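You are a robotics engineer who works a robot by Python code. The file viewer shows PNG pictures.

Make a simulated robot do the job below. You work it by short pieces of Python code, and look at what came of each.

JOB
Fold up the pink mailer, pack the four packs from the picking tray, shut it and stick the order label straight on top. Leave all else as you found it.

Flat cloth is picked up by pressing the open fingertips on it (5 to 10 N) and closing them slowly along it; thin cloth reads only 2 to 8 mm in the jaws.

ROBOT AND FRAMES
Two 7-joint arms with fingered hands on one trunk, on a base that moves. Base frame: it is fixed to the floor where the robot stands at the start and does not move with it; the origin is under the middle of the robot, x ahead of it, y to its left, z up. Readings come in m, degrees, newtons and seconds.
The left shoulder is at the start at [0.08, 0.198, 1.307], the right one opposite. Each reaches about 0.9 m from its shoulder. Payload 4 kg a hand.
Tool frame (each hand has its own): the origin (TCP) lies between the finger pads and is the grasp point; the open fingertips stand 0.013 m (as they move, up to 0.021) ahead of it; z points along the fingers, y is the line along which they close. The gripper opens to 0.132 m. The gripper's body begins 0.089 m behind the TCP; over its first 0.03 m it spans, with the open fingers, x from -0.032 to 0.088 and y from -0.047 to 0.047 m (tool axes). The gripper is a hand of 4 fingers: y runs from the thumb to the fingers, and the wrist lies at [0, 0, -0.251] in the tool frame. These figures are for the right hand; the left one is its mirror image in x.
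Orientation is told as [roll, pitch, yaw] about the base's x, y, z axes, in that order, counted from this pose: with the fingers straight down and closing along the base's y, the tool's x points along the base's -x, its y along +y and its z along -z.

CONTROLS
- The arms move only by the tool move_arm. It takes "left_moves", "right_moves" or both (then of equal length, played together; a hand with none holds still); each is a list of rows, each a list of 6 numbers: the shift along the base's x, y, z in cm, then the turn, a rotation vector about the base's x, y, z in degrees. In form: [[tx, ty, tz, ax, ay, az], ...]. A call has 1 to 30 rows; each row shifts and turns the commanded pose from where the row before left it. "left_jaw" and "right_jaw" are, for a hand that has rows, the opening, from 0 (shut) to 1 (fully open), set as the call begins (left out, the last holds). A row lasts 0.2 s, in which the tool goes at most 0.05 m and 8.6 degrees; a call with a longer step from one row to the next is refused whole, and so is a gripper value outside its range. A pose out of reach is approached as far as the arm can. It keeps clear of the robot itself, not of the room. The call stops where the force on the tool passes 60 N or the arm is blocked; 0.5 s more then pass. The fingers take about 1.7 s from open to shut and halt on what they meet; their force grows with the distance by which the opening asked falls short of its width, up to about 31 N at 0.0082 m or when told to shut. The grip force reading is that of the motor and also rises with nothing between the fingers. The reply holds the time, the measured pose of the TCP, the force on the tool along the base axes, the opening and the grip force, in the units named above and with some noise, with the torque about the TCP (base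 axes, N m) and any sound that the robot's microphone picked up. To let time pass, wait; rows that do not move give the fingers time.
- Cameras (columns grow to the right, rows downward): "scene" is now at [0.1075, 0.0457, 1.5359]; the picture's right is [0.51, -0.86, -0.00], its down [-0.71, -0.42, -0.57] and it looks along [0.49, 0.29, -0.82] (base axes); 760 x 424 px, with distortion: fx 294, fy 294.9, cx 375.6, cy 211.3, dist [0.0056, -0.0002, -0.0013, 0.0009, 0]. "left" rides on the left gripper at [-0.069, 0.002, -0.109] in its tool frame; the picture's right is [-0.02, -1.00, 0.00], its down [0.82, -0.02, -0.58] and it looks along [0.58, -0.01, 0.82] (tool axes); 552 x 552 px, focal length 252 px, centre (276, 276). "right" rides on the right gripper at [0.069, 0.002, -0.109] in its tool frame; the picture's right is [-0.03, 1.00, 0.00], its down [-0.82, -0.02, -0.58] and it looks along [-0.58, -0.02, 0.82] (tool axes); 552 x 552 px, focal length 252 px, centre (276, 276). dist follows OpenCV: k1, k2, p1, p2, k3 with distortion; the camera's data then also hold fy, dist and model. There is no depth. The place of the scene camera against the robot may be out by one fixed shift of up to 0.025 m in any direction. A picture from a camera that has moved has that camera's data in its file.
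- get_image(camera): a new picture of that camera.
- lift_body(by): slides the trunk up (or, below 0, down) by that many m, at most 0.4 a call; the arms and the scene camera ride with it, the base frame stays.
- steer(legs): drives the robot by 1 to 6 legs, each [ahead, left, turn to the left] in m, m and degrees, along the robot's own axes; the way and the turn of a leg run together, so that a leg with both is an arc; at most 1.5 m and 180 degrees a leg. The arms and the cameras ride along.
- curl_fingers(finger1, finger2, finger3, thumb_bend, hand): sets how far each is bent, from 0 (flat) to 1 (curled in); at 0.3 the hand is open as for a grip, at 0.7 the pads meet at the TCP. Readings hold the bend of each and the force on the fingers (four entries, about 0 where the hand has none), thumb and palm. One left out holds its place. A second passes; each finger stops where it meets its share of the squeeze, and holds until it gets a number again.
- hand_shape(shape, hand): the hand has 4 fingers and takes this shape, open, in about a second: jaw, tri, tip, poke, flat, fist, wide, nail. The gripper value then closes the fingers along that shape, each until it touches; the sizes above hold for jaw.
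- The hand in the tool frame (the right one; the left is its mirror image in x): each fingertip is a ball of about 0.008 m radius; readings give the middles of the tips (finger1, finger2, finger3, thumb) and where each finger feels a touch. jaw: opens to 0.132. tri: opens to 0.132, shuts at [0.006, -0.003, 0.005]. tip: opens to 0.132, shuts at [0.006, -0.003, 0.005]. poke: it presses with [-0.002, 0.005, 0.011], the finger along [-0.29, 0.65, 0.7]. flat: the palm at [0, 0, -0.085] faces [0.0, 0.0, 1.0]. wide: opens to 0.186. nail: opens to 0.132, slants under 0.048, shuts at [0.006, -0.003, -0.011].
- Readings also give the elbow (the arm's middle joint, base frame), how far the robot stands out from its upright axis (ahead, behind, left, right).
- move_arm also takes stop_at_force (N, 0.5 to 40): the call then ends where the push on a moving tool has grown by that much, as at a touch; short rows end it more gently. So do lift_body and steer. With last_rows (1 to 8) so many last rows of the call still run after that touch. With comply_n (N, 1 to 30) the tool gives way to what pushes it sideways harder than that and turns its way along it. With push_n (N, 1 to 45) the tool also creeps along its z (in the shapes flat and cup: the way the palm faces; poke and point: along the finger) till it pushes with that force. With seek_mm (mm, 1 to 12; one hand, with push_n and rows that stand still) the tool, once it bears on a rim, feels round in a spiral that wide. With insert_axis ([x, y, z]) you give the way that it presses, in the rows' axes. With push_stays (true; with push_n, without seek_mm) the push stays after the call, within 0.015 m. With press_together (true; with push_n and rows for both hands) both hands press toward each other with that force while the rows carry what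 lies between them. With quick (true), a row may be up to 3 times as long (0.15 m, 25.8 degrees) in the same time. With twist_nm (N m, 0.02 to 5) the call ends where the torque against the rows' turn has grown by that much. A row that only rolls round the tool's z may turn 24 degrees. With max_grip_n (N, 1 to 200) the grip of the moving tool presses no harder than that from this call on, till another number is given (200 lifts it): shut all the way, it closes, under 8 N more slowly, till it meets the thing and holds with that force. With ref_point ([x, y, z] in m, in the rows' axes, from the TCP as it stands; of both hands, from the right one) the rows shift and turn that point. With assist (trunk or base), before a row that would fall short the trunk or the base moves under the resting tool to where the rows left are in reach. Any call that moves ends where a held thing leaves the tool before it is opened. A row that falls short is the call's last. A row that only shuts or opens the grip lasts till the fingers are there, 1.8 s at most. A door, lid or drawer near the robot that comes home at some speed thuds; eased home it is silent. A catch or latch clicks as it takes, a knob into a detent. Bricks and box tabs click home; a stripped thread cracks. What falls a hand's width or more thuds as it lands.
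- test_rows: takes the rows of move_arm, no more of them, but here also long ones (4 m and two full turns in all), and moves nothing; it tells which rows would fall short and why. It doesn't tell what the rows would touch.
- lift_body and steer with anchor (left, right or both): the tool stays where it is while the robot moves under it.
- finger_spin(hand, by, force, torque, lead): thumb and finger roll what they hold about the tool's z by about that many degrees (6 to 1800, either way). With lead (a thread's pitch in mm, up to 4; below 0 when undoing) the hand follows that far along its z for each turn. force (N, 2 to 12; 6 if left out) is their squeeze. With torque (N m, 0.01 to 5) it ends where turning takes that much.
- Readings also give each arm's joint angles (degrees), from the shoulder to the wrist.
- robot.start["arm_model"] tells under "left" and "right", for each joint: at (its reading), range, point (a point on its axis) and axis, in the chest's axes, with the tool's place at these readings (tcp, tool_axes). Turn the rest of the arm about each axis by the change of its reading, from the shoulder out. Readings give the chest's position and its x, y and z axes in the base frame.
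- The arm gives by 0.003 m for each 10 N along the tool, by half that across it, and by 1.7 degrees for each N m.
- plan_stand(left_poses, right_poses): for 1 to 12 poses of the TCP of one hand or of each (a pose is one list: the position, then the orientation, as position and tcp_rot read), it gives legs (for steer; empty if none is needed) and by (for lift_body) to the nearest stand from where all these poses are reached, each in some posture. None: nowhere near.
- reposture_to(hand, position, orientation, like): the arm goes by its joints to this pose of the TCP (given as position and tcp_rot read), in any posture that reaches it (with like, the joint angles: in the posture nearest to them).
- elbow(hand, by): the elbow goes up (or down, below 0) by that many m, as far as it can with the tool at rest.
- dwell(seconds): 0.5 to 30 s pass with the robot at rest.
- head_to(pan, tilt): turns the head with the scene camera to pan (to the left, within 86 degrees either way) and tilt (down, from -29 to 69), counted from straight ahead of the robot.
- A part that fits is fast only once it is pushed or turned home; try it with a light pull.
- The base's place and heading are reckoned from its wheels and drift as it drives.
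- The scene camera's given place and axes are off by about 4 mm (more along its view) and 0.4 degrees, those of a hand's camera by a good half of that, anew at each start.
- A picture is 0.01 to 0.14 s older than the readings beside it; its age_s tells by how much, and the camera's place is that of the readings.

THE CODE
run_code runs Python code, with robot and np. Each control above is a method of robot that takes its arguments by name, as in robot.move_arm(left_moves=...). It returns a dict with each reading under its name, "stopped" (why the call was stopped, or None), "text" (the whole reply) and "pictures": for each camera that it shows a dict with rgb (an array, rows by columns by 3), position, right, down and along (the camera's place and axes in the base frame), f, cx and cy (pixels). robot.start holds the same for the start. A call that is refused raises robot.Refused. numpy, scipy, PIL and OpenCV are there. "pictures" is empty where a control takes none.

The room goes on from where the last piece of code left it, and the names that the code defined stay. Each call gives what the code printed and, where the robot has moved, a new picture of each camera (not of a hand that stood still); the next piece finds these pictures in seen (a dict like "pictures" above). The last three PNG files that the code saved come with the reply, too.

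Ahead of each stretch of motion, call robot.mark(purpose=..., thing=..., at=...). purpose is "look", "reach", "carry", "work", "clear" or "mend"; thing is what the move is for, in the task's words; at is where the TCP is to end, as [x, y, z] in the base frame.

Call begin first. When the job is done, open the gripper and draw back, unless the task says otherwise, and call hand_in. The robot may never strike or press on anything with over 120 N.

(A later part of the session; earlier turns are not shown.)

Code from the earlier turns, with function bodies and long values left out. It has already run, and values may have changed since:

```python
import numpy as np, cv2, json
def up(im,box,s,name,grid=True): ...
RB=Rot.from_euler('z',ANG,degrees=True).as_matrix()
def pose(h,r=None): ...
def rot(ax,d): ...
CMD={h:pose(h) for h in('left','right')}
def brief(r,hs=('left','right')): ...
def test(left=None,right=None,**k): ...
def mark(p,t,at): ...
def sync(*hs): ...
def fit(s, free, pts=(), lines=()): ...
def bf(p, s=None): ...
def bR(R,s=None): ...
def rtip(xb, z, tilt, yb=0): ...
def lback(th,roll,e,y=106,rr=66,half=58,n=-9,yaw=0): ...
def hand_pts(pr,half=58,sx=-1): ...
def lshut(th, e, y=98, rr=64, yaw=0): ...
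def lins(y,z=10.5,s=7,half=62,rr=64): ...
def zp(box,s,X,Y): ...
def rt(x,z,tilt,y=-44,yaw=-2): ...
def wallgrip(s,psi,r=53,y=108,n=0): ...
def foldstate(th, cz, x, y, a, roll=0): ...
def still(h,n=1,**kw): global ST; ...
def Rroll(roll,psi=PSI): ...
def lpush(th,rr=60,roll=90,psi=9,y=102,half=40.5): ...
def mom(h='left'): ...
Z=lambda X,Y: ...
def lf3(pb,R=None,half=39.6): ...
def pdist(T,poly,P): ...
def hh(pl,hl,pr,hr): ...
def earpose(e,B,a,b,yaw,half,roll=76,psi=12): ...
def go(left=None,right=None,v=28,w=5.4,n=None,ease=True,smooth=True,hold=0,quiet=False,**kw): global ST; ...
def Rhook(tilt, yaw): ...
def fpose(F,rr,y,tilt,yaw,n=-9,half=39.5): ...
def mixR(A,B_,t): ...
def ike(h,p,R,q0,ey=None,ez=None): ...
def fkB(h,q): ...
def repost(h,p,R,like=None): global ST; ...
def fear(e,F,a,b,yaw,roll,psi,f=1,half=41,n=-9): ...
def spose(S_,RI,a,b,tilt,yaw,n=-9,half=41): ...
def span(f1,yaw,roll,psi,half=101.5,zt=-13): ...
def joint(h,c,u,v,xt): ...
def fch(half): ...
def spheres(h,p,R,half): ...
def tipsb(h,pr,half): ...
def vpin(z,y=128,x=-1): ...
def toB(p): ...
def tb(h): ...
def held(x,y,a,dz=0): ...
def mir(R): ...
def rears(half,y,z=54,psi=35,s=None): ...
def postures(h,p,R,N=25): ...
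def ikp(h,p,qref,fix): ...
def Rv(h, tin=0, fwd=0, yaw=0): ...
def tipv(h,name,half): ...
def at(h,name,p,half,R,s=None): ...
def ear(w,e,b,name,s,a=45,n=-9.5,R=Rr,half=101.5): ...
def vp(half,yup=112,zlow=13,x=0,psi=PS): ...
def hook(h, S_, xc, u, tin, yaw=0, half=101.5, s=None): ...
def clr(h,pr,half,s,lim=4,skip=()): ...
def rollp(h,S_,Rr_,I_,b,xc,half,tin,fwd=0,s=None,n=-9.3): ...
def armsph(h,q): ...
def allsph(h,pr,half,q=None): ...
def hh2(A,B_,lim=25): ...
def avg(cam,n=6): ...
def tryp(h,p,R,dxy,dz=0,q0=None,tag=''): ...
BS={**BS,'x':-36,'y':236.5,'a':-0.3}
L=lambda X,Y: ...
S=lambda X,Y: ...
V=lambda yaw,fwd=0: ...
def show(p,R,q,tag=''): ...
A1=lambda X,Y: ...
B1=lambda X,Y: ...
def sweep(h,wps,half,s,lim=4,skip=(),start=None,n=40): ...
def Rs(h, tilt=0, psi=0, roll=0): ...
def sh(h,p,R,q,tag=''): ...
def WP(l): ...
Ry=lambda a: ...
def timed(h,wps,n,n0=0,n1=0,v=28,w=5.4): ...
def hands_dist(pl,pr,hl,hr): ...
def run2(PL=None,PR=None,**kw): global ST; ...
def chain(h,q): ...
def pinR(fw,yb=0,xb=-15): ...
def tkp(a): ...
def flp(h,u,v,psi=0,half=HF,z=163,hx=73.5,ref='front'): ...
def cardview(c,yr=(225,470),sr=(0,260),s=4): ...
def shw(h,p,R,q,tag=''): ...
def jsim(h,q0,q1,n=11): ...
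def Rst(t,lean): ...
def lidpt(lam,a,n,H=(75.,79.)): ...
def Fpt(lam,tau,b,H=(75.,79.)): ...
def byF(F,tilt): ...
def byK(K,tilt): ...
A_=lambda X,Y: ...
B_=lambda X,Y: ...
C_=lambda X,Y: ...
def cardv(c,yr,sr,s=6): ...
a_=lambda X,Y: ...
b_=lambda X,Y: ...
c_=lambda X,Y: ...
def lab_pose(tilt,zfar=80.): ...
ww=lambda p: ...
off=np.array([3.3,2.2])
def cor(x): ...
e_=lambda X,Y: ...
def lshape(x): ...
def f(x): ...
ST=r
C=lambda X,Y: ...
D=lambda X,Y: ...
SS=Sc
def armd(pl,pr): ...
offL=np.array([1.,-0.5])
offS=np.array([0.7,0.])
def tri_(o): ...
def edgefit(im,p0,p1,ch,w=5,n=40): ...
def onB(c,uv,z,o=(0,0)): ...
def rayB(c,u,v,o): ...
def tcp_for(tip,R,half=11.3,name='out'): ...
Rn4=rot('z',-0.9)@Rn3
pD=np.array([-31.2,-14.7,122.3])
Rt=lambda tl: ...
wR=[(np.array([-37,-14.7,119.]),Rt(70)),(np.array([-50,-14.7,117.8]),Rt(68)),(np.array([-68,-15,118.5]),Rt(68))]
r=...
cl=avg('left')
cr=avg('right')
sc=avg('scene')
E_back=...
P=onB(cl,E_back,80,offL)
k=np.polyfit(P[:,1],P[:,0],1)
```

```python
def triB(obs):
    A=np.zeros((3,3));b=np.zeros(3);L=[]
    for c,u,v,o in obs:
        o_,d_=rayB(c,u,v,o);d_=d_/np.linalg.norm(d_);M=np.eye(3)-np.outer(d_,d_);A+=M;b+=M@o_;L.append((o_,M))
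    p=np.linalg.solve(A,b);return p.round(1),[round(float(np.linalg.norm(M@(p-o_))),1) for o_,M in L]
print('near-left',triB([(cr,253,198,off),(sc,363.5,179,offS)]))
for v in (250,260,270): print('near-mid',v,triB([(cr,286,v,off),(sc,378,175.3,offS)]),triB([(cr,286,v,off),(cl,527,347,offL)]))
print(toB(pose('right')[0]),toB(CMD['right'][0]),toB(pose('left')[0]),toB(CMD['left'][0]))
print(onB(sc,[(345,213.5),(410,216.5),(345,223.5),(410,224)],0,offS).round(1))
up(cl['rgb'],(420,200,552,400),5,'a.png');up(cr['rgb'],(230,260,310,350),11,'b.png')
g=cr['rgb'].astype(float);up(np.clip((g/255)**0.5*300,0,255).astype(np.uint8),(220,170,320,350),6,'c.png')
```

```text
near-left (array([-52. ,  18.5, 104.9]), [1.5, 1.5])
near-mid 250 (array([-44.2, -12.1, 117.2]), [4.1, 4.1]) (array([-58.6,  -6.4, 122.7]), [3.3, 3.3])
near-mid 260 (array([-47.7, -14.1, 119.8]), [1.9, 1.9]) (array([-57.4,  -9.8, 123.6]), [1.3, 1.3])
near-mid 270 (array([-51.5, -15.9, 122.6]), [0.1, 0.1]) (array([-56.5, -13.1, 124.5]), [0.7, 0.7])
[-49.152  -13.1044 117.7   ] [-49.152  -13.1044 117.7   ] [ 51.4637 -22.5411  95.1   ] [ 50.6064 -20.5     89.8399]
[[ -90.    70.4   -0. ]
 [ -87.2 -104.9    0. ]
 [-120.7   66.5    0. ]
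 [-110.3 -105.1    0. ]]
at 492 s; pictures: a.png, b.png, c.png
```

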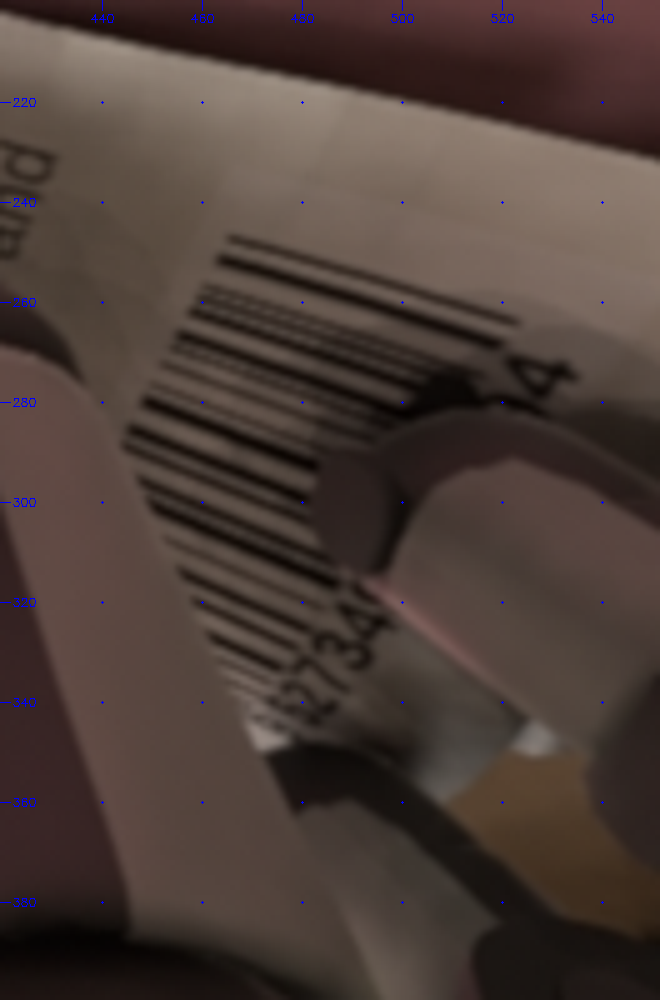

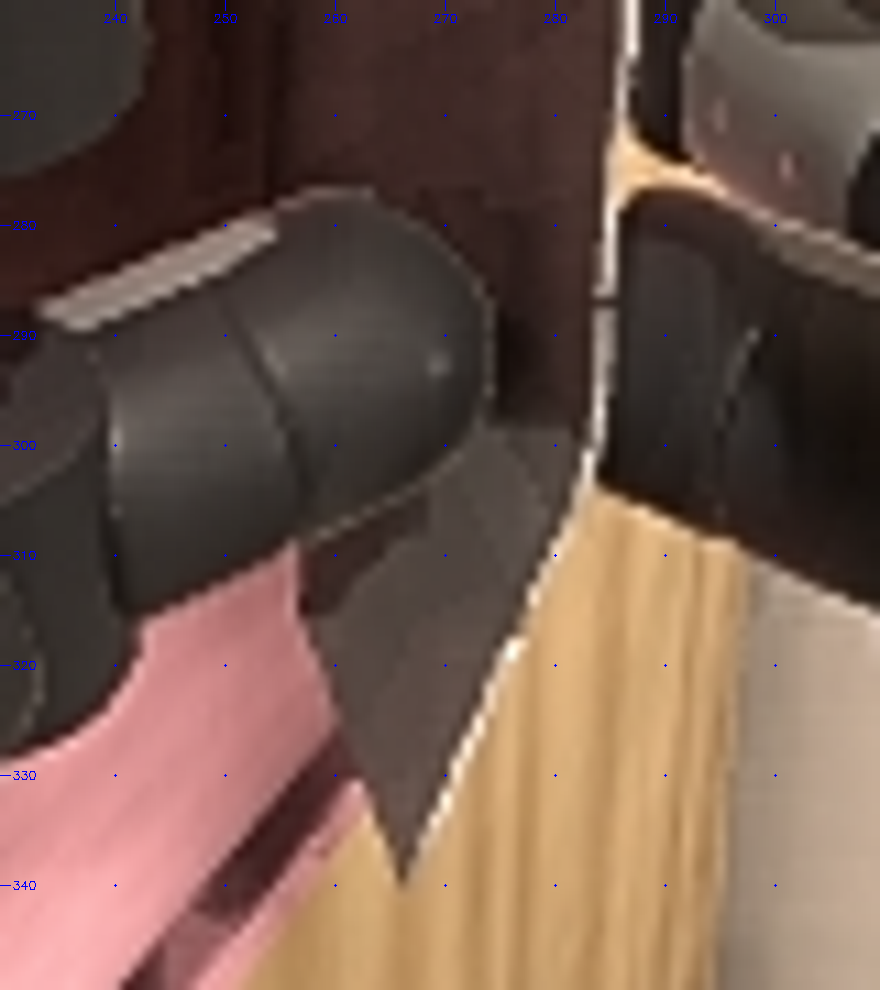

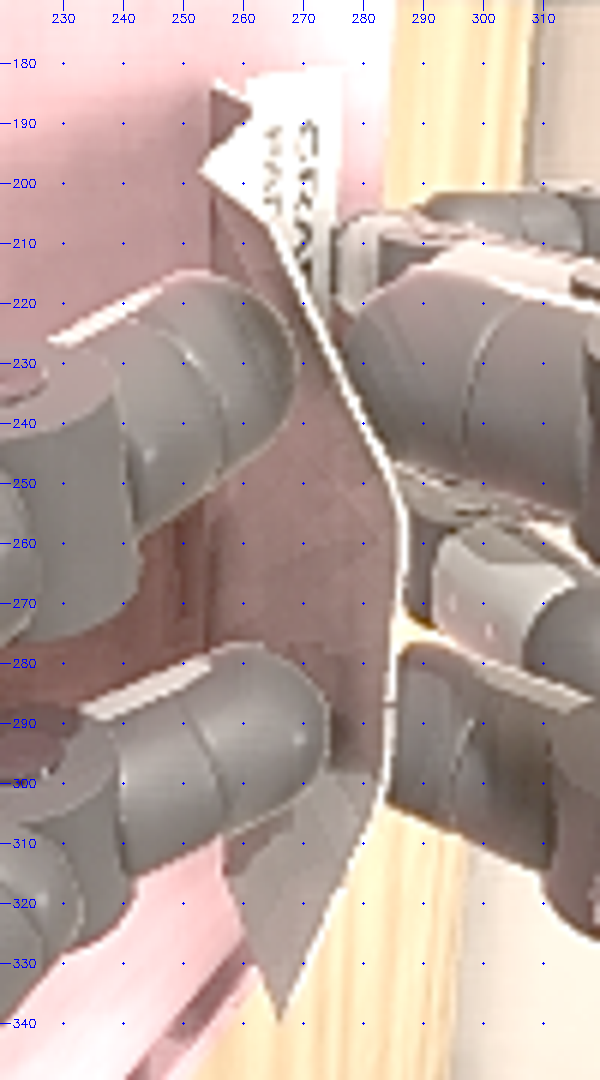

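```python
d=rot('z',BS['a'])@np.array([-10.7,0,0]);x0,y0=BS['x'],BS['y']
for s in (BS,SS): s['x']=x0+d[0];s['y']=y0+d[1]
sync('left','right')
print(toB(CMD['left'][0]),toB(CMD['right'][0]))
def tcpR(tip,R,half): return np.array(tip,float)-R@tipv('right','f3',half)
RL4=Rhook(3,0)
wL=[(tcp_for([46,-21,93],Rhook(6,0)),Rhook(6,0)),(tcp_for([28,-20,93],RL4),RL4),(tcp_for([26,-20,81],RL4),RL4)]
test(left=WP(wL))
for yaw,tl in ((25,55),(35,48),(40,45),(45,40)):
    R_=rot('z',yaw)@Rhook(tl,0);pr_=WP([(tcpR([-49,-33,98],R_,16),R_)])[0]
    print(yaw,tl,toB(pr_[0]).round(1),armd(WP(wL)[-1],pr_),hands_dist(WP(wL)[-1],pr_,11.3,16),min(clr('right',pr_,16,SS,20).values()))
    test(right=[pr_])
print(hands_dist(WP(wL)[-1],CMD['right'],11.3,10))
```

```text
[ 62.1637 -22.5411  95.1   ] [-38.452  -13.1044 117.7   ]
2 rows: every row is in reach
left fingertips at the last pose, as now bent (base frame): [[0.395, 0.553, 0.883], [0.386, 0.588, 0.883], [0.365, 0.582, 0.881], [0.374, 0.546, 0.882]]
25 55 [-52.1 -14.4 114. ] (153, [-211.0, 268.0, 319.0], [-248.0, 160.0, 217.0], [-21.0, 50.0, 29.0, 17.0, 36.0, -113.0, 54.0], [-22.0, -13.0, 29.0, 104.0, 21.0, -77.0, 22.0], np.float64(0.0)) (12, 'thm', 'f2T') 7
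5 rows: every row is in reach
right fingertips at the last pose, as now bent (base frame): [[0.284, 0.566, 0.919], [0.308, 0.539, 0.92], [0.3, 0.532, 0.906], [0.277, 0.56, 0.903]]
35 48 [-53.7 -14.1 113.2] (150, [-193.0, 261.0, 321.0], [-219.0, 149.0, 225.0], [-21.0, 50.0, 29.0, 17.0, 36.0, -113.0, 54.0], [-16.0, -10.0, 33.0, 100.0, 38.0, -91.0, 14.0], np.float64(0.0)) (13, 'thm', 'f2d') 9
7 rows: every row is in reach
right fingertips at the last pose, as now bent (base frame): [[0.28, 0.565, 0.918], [0.308, 0.542, 0.918], [0.301, 0.533, 0.905], [0.273, 0.556, 0.903]]
40 45 [-54.7 -14.1 112.8] (148, [-176.0, 254.0, 323.0], [-209.0, 143.0, 231.0], [-21.0, 50.0, 29.0, 17.0, 36.0, -113.0, 54.0], [-14.0, -8.0, 34.0, 98.0, 45.0, -98.0, 12.0], np.float64(0.0)) (13, 'f3m', 'f2d') 10
8 rows: every row is in reach
right fingertips at the last pose, as now bent (base frame): [[0.278, 0.564, 0.917], [0.307, 0.544, 0.917], [0.3, 0.534, 0.905], [0.27, 0.554, 0.903]]
45 40 [-55.5 -13.7 112.1] (140, [-158.0, 248.0, 325.0], [-195.0, 142.0, 241.0], [-21.0, 50.0, 29.0, 17.0, 36.0, -113.0, 54.0], [-13.0, -5.0, 37.0, 92.0, 51.0, -107.0, 11.0], np.float64(0.0)) (11, 'f3m', 'f2d') 10
9 rows: every row is in reach
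right fingertips at the last pose, as now bent (base frame): [[0.275, 0.564, 0.916], [0.306, 0.546, 0.916], [0.3, 0.535, 0.905], [0.268, 0.552, 0.903]]
(5, 'thm', 'f2T')
at 492 s; pictures: scene
```

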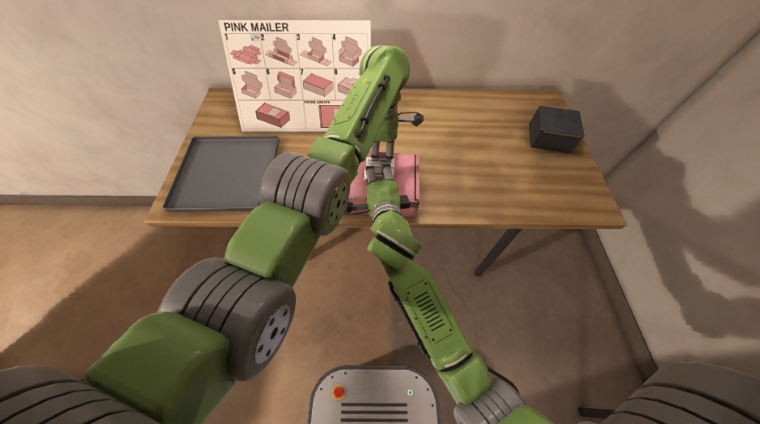

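```python
wL=[(tcp_for([48,-21,92.5],Rhook(6,0)),Rhook(6,0)),(tcp_for([30,-20,92.5],RL4),RL4),(tcp_for([28,-20,88],RL4),RL4),(tcp_for([28,-20,81.5],RL4),RL4)]
mark('mend','order label',bf(wL[-1][0]))
pR0=toB(CMD['right'][0]);R0=rot('z',-BS['a'])@CMD['right'][1]
r=go(left=WP(wL),right=WP([(pR0+[-3,0,1.5],R0)]),n=8,hold=1,right_jaw=17/186,quiet=True)
brief(r)
Rp=rot('z',30)@Rhook(50,0)
pP=tcpR([-46,-32,97],Rp,16.5)
print(sweep('right',WP([(pP,Rp)]),16.5,SS,8))
if not r['stopped']:
    mark('mend','order label',bf(pP))
    r=go(right=WP([(pP,Rp)]),n=9,hold=2,quiet=True)
    brief(r);tb('right');tb('left')
cl=avg('left');cr=avg('right');sc=avg('scene')
up(cl['rgb'],(200,0,552,400),2.5,'a.png');up(cr['rgb'],(180,120,360,360),4,'b.png');up(sc['rgb'],(330,120,440,230),8,'c.png')
```

```text
t 495.0 stopped: None
  left p [-20.8 199.8  94.6] z [ 0.14 -0.93 -0.35] y [-0.01 -0.35  0.94] F [-2.3  0.6 11.6] M [-0.01  0.12 -0.01] gap 0.0051 ff [0.0, 0.0, 3.8, 0.0, 6.8, 0.1] q [-20.5, 50.3, 29.3, 16.4, 37.0, -113.6, 54.0]
  right p [-102.2  211.5  119.8] z [ 0.52 -0.85  0.03] y [-0.78 -0.47  0.41] F [ 0.   0.  -0.3] M [-0.03 -0.03 -0.01] gap 0.0172 ff [0.1, 0.0, 0.8, 0.0, 0.0, 0.0] q [-30.8, -14.3, 23.1, 104.3, -12.6, -59.0, 44.0]
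  > left_touch: [-, -, [0.0204, -0.0087, 0.0136], [-0.0152, -0.012, 0.0144]]
  > right_touch: [-, -, [-0.0196, -0.0092, 0.0061], -]
  > left joints allow a turn about the tool's z of: [230.0, -120.0]
  > right joints allow a turn about the tool's z of: [120.0, -210.0]
  > stops so far: 2
{'f3m|F-': 8, 'f3m|F+': 7, 'f3m|Lid-': 6, 'f3d|Lid-': 5, 'thm|Lid-': 6, 'thd|Lid-': 5, 'f3m|Tk-': 6, 'f3m|Tk+': 6, 'thm|Tk-': 6, 'thd|Tk+': 6, 'thd|Tk-': 6, 'thd|F+': 8, 'thd|F-': 8}
t 497.7 stopped: None
  left p [-20.7 199.9  94.7] z [ 0.14 -0.93 -0.35] y [-0.01 -0.36  0.93] F [-1.2  1.1 10.3] M [-0.08  0.1  -0.04] gap 0.0054 ff [0.1, 0.0, 4.1, 0.0, 5.9, 0.0] q [-20.5, 49.9, 29.8, 16.5, 37.0, -113.8, 54.1]
  right p [-110.   212.   114.9] z [ 0.76 -0.64 -0.09] y [-0.44 -0.61  0.66] F [ 1.5 -0.2  0.7] M [ 0.03 -0.02  0.01] gap 0.0172 ff [0.1, 0.1, 0.5, 0.0, 0.0, 0.0] q [-18.6, -11.8, 33.5, 100.6, 30.9, -86.6, 18.3]
  > left_mean force: [-1.14, -0.34, 9.86]
  > left_touch: [-, -, [0.0204, -0.0094, 0.0147], [-0.0192, -0.0128, 0.014]]
  > right_mean force: [0.82, 0.25, -0.4]
  > right_touch: [-, -, [-0.023, -0.012, 0.0025], -]
  > right joints allow a turn about the tool's z of: [150.0, -190.0]
  > stops so far: 2
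  f1 [-45.6 -18.5 137.8] None
  f2 [-62.4 -36.3 111.9] None
  f3 [-48.8 -16.8  90.2] [-54.8 -19.8  89.6]
  th [-32.5   1.2 117.6] None
  f1 [ 21.9 -33.1 102. ] None
  f2 [ 57.5 -26.  103.9] None
  f3 [ 56.7 -17.3  83.9] [ 61.4 -26.6  81.9]
  th [ 21.7 -24.2  82.1] [ 22.4 -32.5  76.8]
at 498 s; pictures: scene, right, left, a.png, b.png, c.png
```

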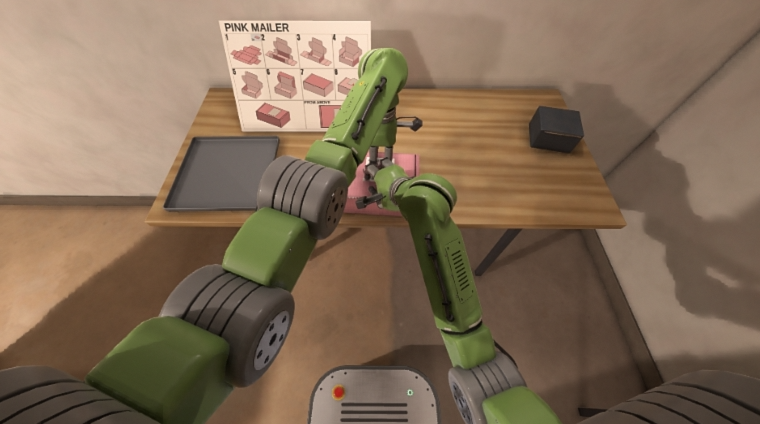

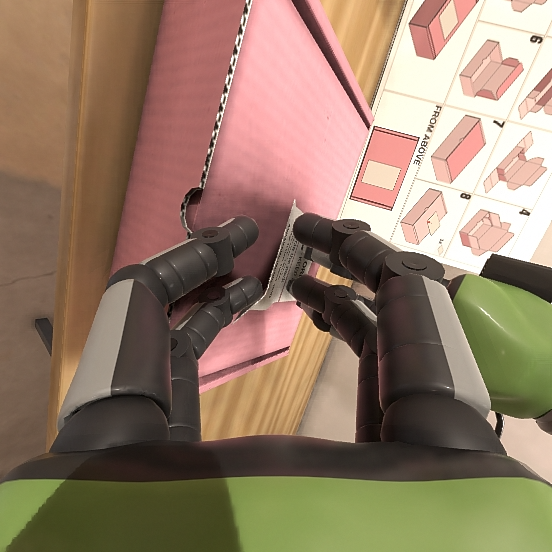

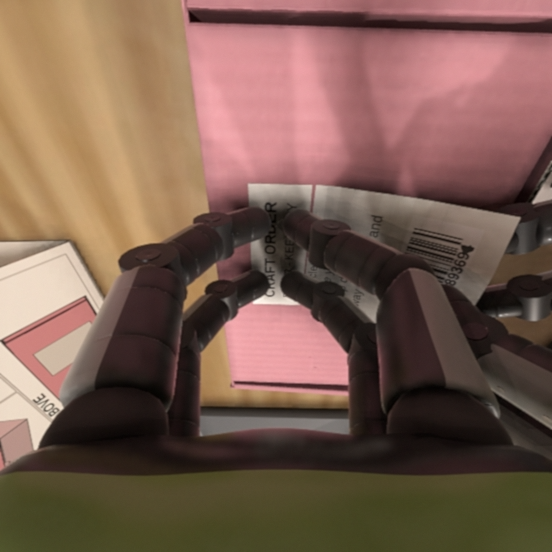

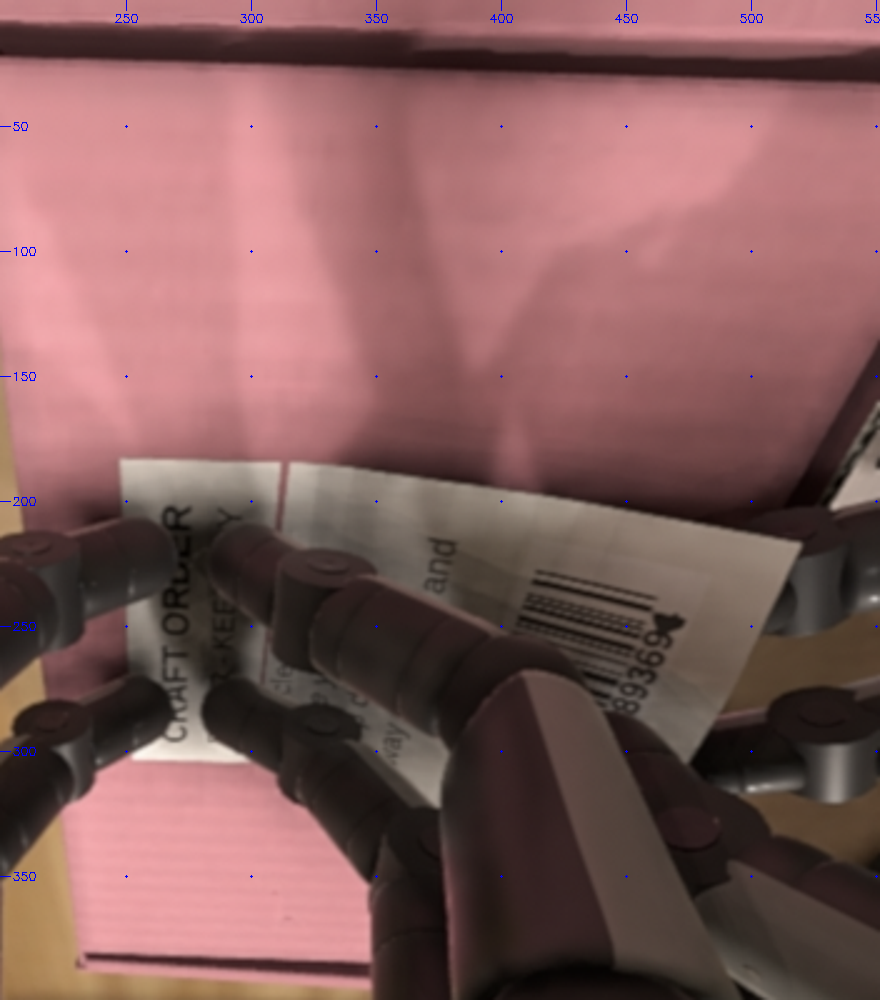

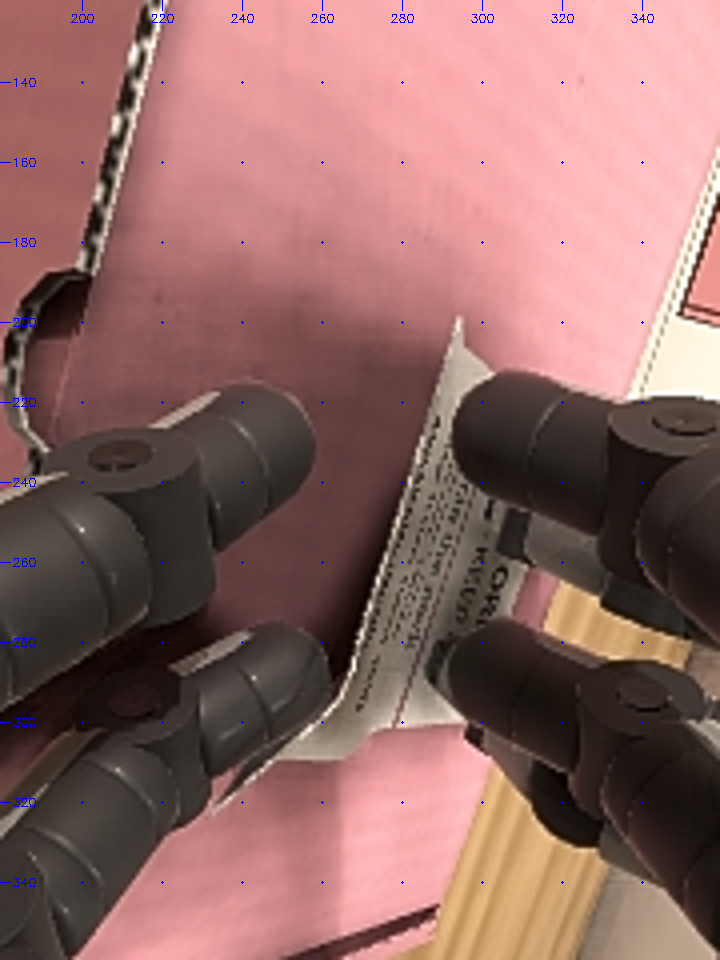

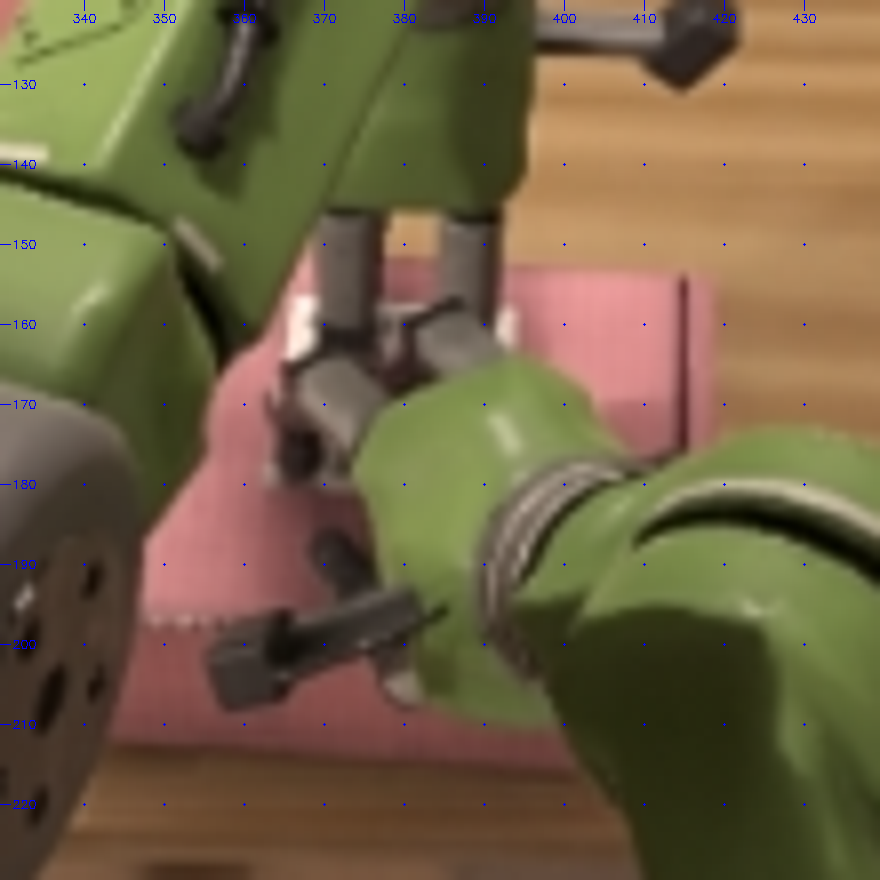

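```python
R0=np.diag([-1.,1,-1])
brief(ST);tb('right');tb('left')
print([np.round(np.abs(pose(h)[1]-CMD[h][1]).max(),3) for h in('left','right')])
print('near-right',triB([(cr,233,322.5,off),(cl,520,216.5,offL)]))
print('near-left',triB([(cr,294,199,off),(sc,363,180,offS)]))
for v in (270,285,295): print('edge',triB([(cr,np.interp(v,[200,295],[293,265]),v,off),(cl,477,304,offL)]))
up(cr['rgb'],(215,260,305,340),11,'b.png')
```

```text
t 497.7 stopped: None
  left p [-20.7 199.9  94.7] z [ 0.05 -0.01 -1.  ] y [ 1.   -0.07  0.05] F [-1.2  1.1 10.3] M [-0.08  0.1  -0.04] gap 0.0054 ff [0.1, 0.0, 4.1, 0.0, 5.9, 0.0] q [-20.5, 49.9, 29.8, 16.5, 37.0, -113.8, 54.1]
  right p [-110.   212.   114.9] z [ 0.69  0.33 -0.65] y [0.58 0.29 0.76] F [ 1.5 -0.2  0.7] M [ 0.03 -0.02  0.01] gap 0.0172 ff [0.1, 0.1, 0.5, 0.0, 0.0, 0.0] q [-18.6, -11.8, 33.5, 100.6, 30.9, -86.6, 18.3]
  > left_mean force: [-1.14, -0.34, 9.86]
  > left_touch: [-, -, [0.0204, -0.0094, 0.0147], [-0.0192, -0.0128, 0.014]]
  > right_mean force: [0.82, 0.25, -0.4]
  > right_touch: [-, -, [-0.023, -0.012, 0.0025], -]
  > right joints allow a turn about the tool's z of: [150.0, -190.0]
  > stops so far: 2
  f1 [-48.6   7.5 123.2] None
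  f2 [-30.7 -23.2 124.8] None
  f3 [-47.3 -33.8  99.4] [-44.8 -37.6 104.3]
  th [-65.6  -2.1  99.1] None
  f1 [ 49.9 -39.   89.9] None
  f2 [49.8 -2.6 89.6] None
  f3 [27.9 -2.8 89.5] [30.  -0.2 79.4]
  th [ 28.  -38.5  89.8] [ 26.5 -39.8  80.2]
[np.float64(0.007), np.float64(0.009)]
near-right (array([-57.9, -52.8, 101.8]), [0.3, 0.3])
near-left (array([-45.2,  20. , 106.4]), [0.8, 0.8])
edge (array([-52.4, -17.2, 112.8]), [1.0, 1.0])
edge (array([-51.5, -22.1, 114.4]), [4.5, 4.5])
edge (array([-51.1, -25.4, 115.6]), [6.8, 6.8])
at 498 s; pictures: b.png
```

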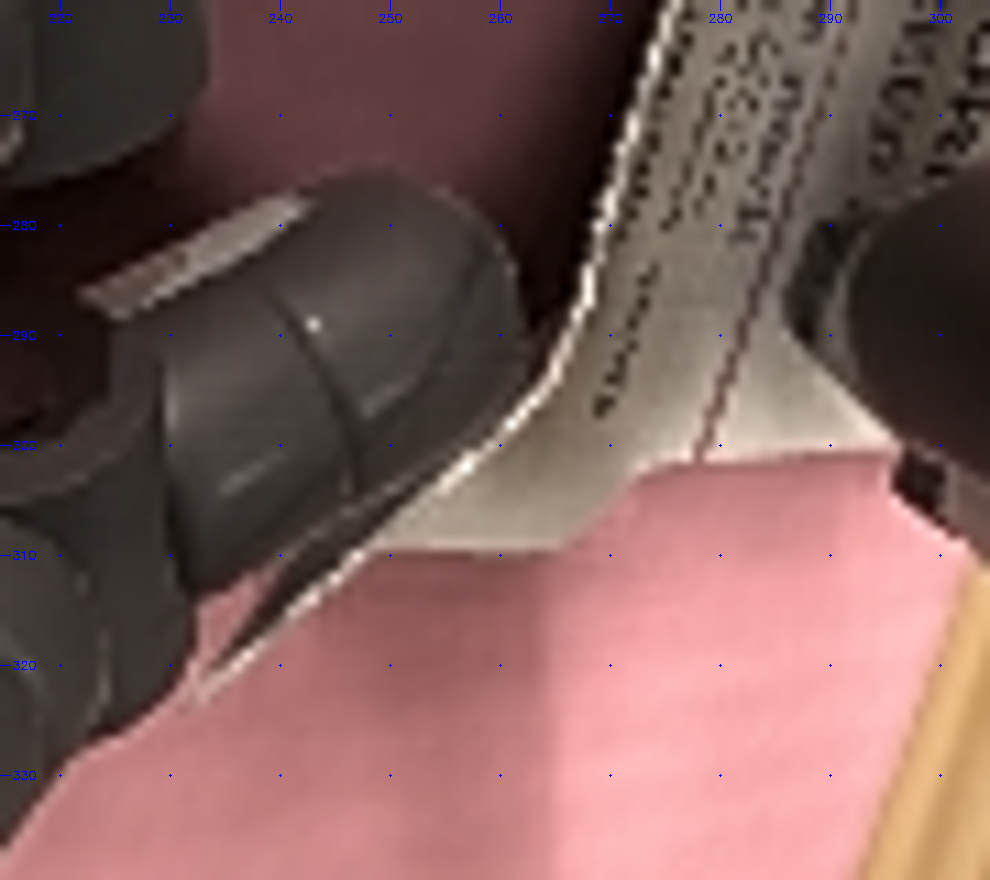

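```python
mark('clear','order label',bf(pP+[-24,3,-1]))
for k in range(1,5):
    r=go(right=WP([(pP+np.array([-6,0.75,-0.3])*k,Rp)]),n=3,ease=False,quiet=True)
    F=rot('z',-BS['a'])@RB.T@np.array(r['right_wrist_force']);FL=rot('z',-BS['a'])@RB.T@np.array(r['left_wrist_force'])
    print(k,r['stopped'],F.round(1),FL.round(1),r['right_finger forces'],r.get('right_touch'),toB(pose('right')[0]).round(1))
    if r['stopped'] or np.linalg.norm(F)>7 or max(r['right_finger forces'])<0.25: break
tb('right');tb('left')
cl=avg('left');cr=avg('right');sc=avg('scene')
up(cl['rgb'],(200,0,552,400),2.5,'a.png');up(cr['rgb'],(180,120,360,360),4,'b.png');up(sc['rgb'],(330,120,440,230),8,'c.png')
```

```text
1 None [ 2.9  1.1 -1.3] [-0.7 -0.1 10.1] [0.1, 0.0, 0.3, 0.0, 0.0, 0.0] [None, None, [-0.0233, -0.014, 0.0023], None] [-55.6 -12.4 112.4]
2 None [-0.2 -0.3  0.1] [-1.  -0.3 10.4] [0.0, 0.0, 0.1, 0.0, 0.0, 0.0] None [-62.5 -13.7 113.5]
  f1 [-59.8   8.6 121.8] None
  f2 [-41.9 -22.2 123.4] None
  f3 [-60.2 -32.8  96.7] None
  th [-76.9  -1.1  97.7] None
  f1 [ 49.5 -39.9  89.1] None
  f2 [49.4 -3.5 88.8] None
  f3 [28.4 -3.4 88.1] [29.4 -1.4 78.2]
  th [ 27.7 -39.6  86.8] [ 26.5 -38.6  78.3]
at 500 s; pictures: scene, right, a.png, b.png, c.png
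```

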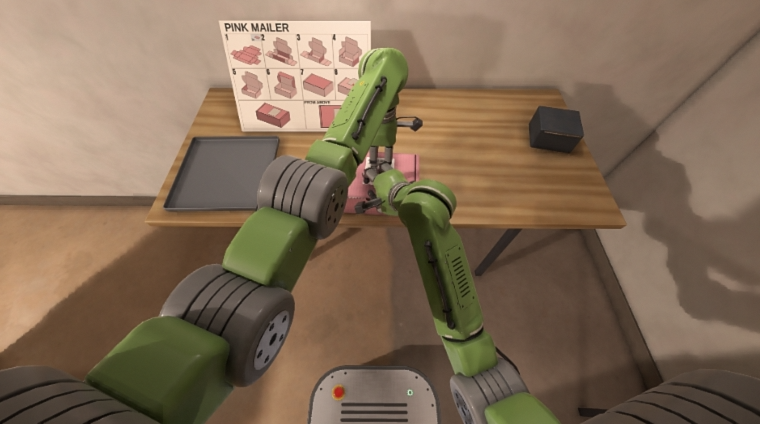

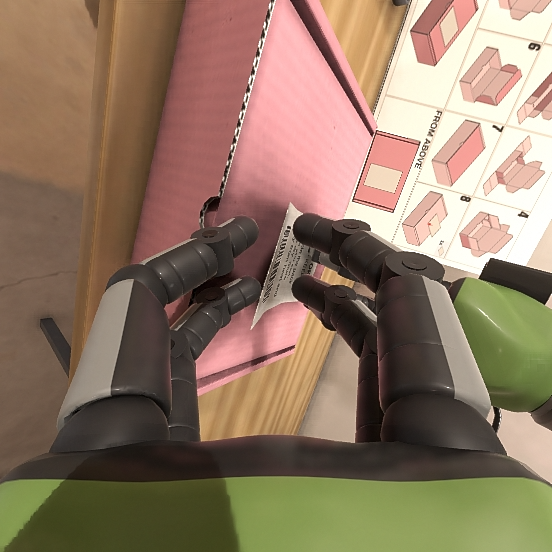

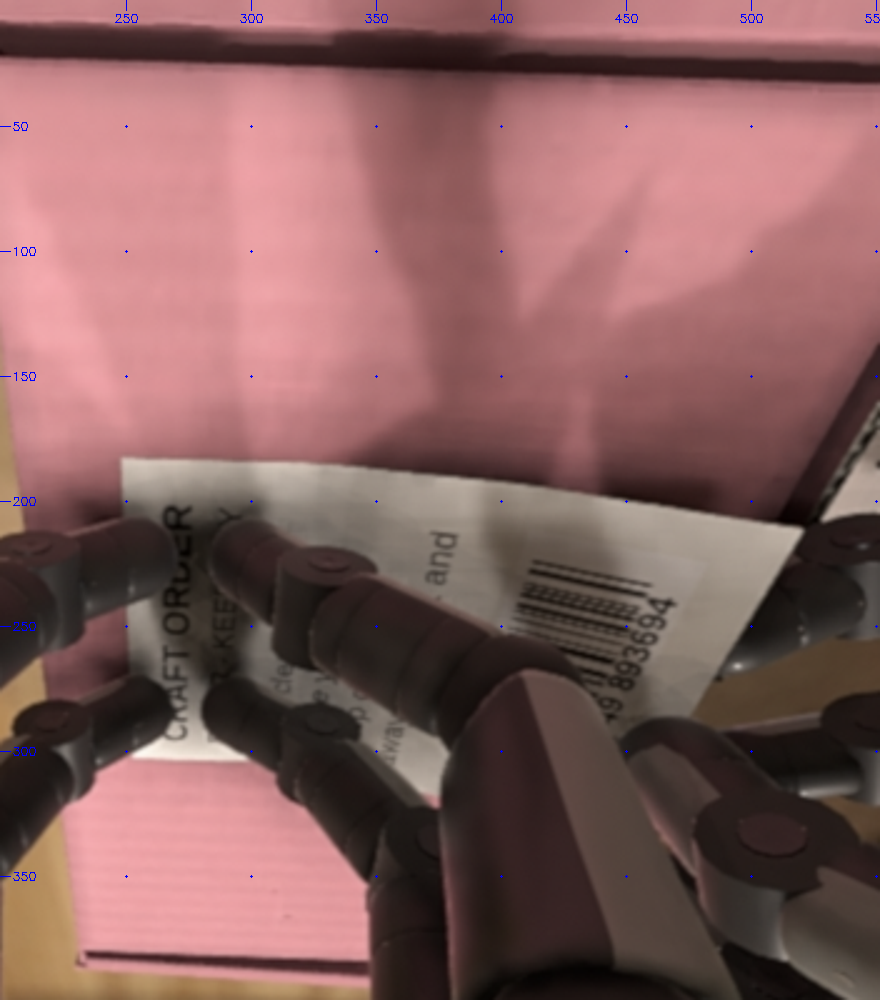

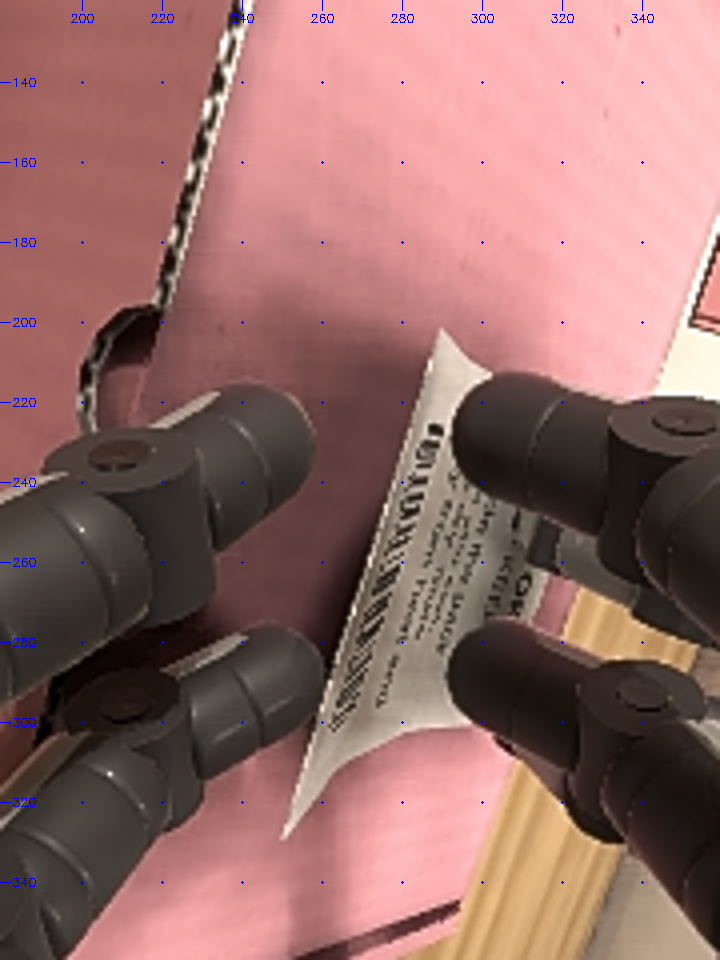

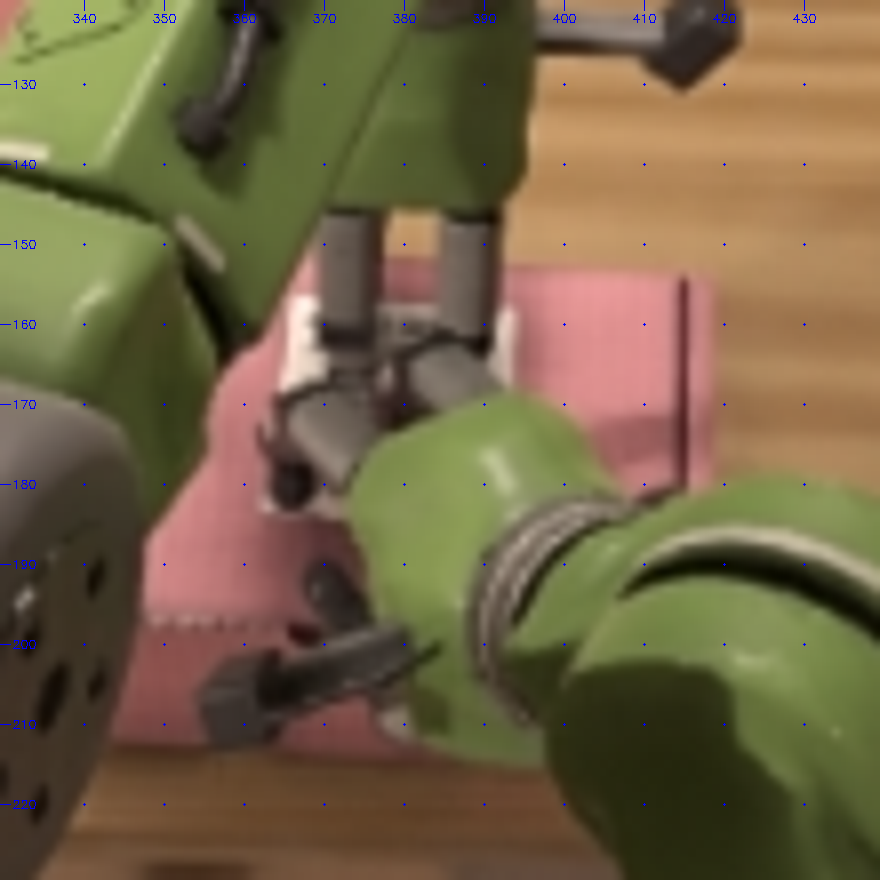

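```python
p0=toB(CMD['right'][0])
Rq=rot('z',25)@Rhook(60,0)
w1=[(p0+[-20,0,0],Rp),(p0+[-36,-14,14],Rp),(np.array([-108,-75,150.]),rot('z',28)@Rhook(54,0))]
w2=[(np.array([-112,-235,195.]),Rq)]
print(sweep('right',WP(w1),16.5,SS,8),sweep('right',WP(w2),50,SS,15,start=WP(w1)[-1]))
t=test(right=WP(w1+w2))
for p in WP(w1+w2): print(armd(CMD['left'],p)[:3])
if 'every row is in reach' in t['text']:
    mark('clear','order label',bf(w2[-1][0]))
    r=go(right=WP(w1),n=7,quiet=True)
    if not r['stopped']: r=go(right=WP(w2),n=7,right_jaw=0.45,quiet=True)
brief(r)
cl=avg('left');sc=avg('scene')
up(cl['rgb'],(200,0,552,400),2.5,'a.png');up(sc['rgb'],(330,120,440,230),8,'c.png')
```

```text
{'f3d|Lid-': 8, 'f3d|Tk-': 8, 'f3d|Tk+': 8} {}
10 rows: every row is in reach
right fingertips at the last pose, as now bent (base frame): [[0.288, 0.341, 1.008], [0.311, 0.313, 1.008], [0.299, 0.303, 0.979], [0.276, 0.33, 0.98]]
(154, [-227.0, 274.0, 321.0], [-263.0, 157.0, 228.0])
(159, [-227.0, 274.0, 321.0], [-264.0, 152.0, 226.0])
(189, [-209.0, 267.0, 323.0], [-259.0, 116.0, 221.0])
(322, [-174.0, 254.0, 326.0], [-283.0, -41.0, 255.0])
t 503.3 stopped: None
  left p [-21.3 199.7  94.7] z [ 0.06 -0.   -1.  ] y [ 1.   -0.07  0.06] F [-0.7 -1.2 10.9] M [0.16 0.07 0.  ] gap 0.0063 ff [0.0, 0.1, 8.5, 0.0, 1.2, 0.1] q [-20.7, 50.3, 29.8, 16.3, 36.7, -114.0, 54.4]
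  right p [-188.9   -4.5  195.7] z [ 0.81  0.31 -0.5 ] y [0.47 0.19 0.87] F [-1.1  0.4  0.4] M [-0.01 -0.03  0.  ] gap 0.0813 ff [0.0, 0.0, 0.1, 0.0, 0.1, 0.0] q [26.0, -30.2, 41.9, 120.1, 70.8, -101.0, -2.6]
  > left_touch: [-, -, [0.0191, -0.0103, 0.0138], [-0.0204, -0.0129, 0.0136]]
  > right joints allow a turn about the tool's z of: [100.0, -180.0]
  > stops so far: 2
at 503 s; pictures: scene, right, a.png, c.png
```

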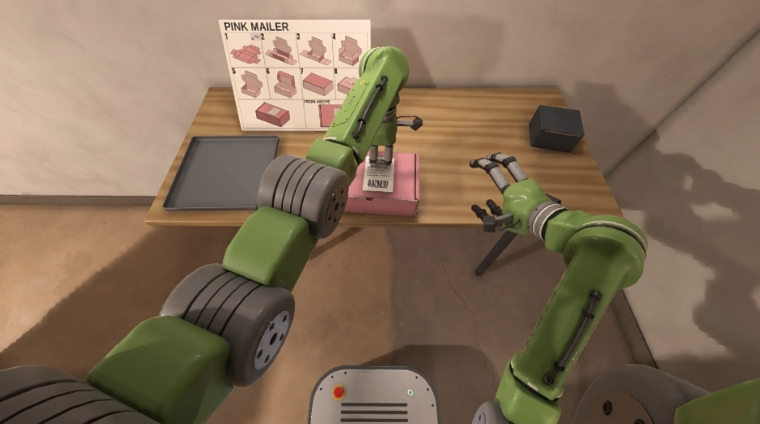

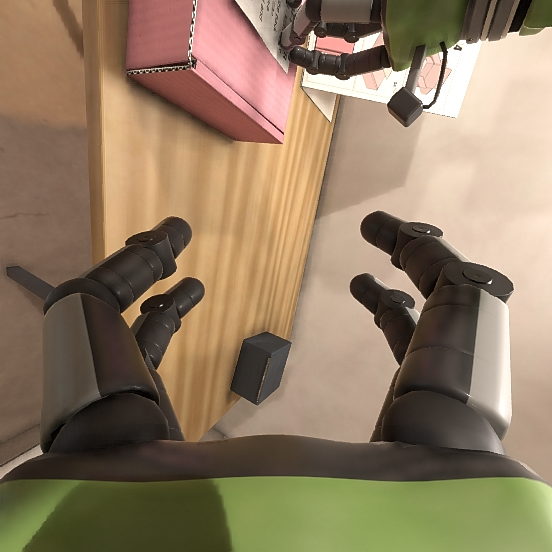

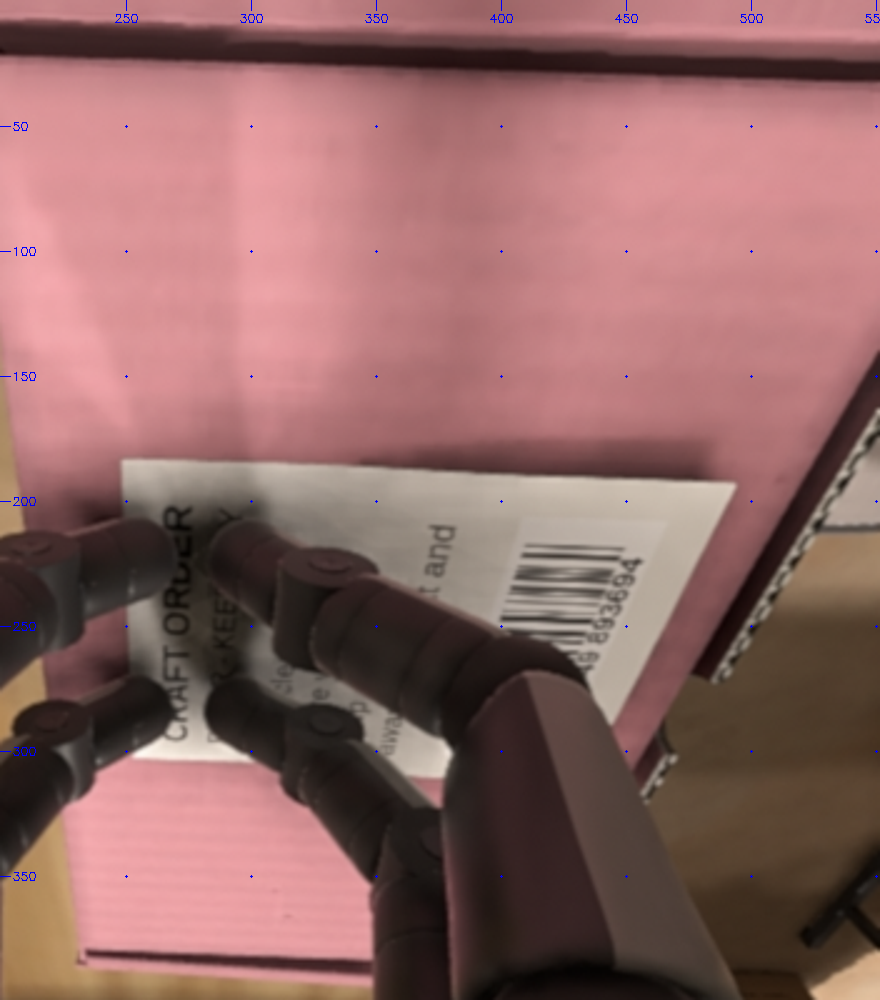

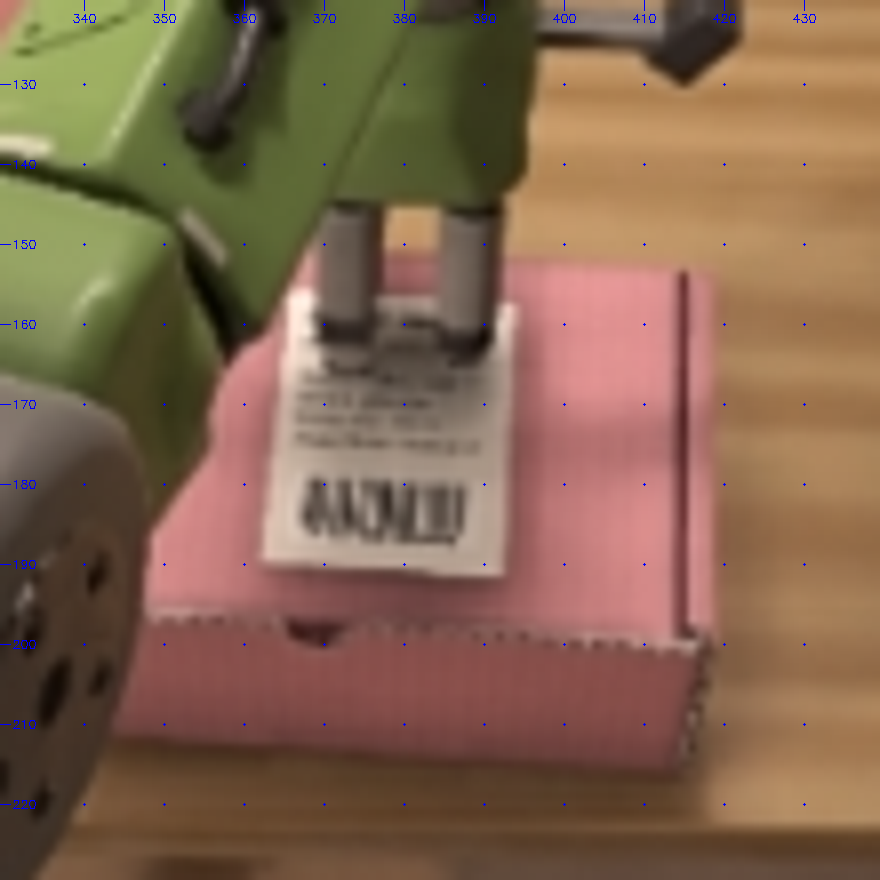

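```python
print('near-right',triB([(cl,494,193,offL),(sc,392.5,191.5,offS)]))
RL1=Rhook(1,0)
def hop(x,y=-20,zp=81.,zl=95.5,R_=RL1):
    p=toB(CMD['left'][0]);q=tcp_for([x,y,zl],R_)
    return [(np.array([p[0],p[1],q[2]-2]),R_),(np.array([p[0]-np.sign(p[0]-q[0])*5,p[1],q[2]]),R_),(q+[np.sign(p[0]-q[0])*5,0,0],R_),(q+[0,0,-3],R_),(tcp_for([x,y,zp],R_),R_)]
w=hop(-14)
t=test(left=WP(w))
if 'every row is in reach' in t['text']:
    mark('work','order label',bf(w[-1][0]))
    r=go(left=WP(w),n=9,hold=2,quiet=True)
brief(r,('left',));tb('left')
cl=avg('left');sc=avg('scene');cr=avg('right')
up(cl['rgb'],(100,100,500,400),2.5,'a.png');up(sc['rgb'],(330,120,440,230),8,'c.png');up(cr['rgb'],(180,0,340,100),6,'b.png')
```

```text
near-right (array([-59.2, -55.4,  81.2]), [1.9, 1.9])
2 rows: every row is in reach
left fingertips at the last pose, as now bent (base frame): [[0.357, 0.542, 0.882], [0.348, 0.577, 0.882], [0.326, 0.572, 0.882], [0.336, 0.537, 0.882]]
t 505.6 stopped: None
  left p [-61.8 202.4  92.8] z [ 0.03 -0.01 -1.  ] y [ 1.   -0.07  0.03] F [-2.1  0.7  7.6] M [0.15 0.03 0.04] gap 0.007 ff [0.5, 2.7, 4.5, 0.1, 0.6, 0.0] q [-21.5, 35.3, 46.1, 19.4, 42.7, -123.2, 60.5]
  > left_mean force: [-1.16, -0.34, 7.6]
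  > left_touch: [[-0.0151, 0.0097, 0.0145], [0.0183, 0.0093, 0.0136], [0.0198, -0.0099, 0.0142], [-0.0166, -0.0138, 0.0148]]
  > right_mean force: [0.11, 0.14, 0.21]
  > left joints allow a turn about the tool's z of: [240.0, -110.0]
  > stops so far: 2
  f1 [  7.3 -39.6  87.6] [  7.6 -36.1  78.6]
  f2 [ 8.5 -2.9 87.4] [ 7.1 -2.7 79.4]
  f3 [-13.2  -2.6  87.4] [-12.1  -1.2  78.2]
  th [-13.9 -39.1  88.2] [-15.9 -37.6  77.7]
at 506 s; pictures: scene, left, a.png, c.png, b.png
```

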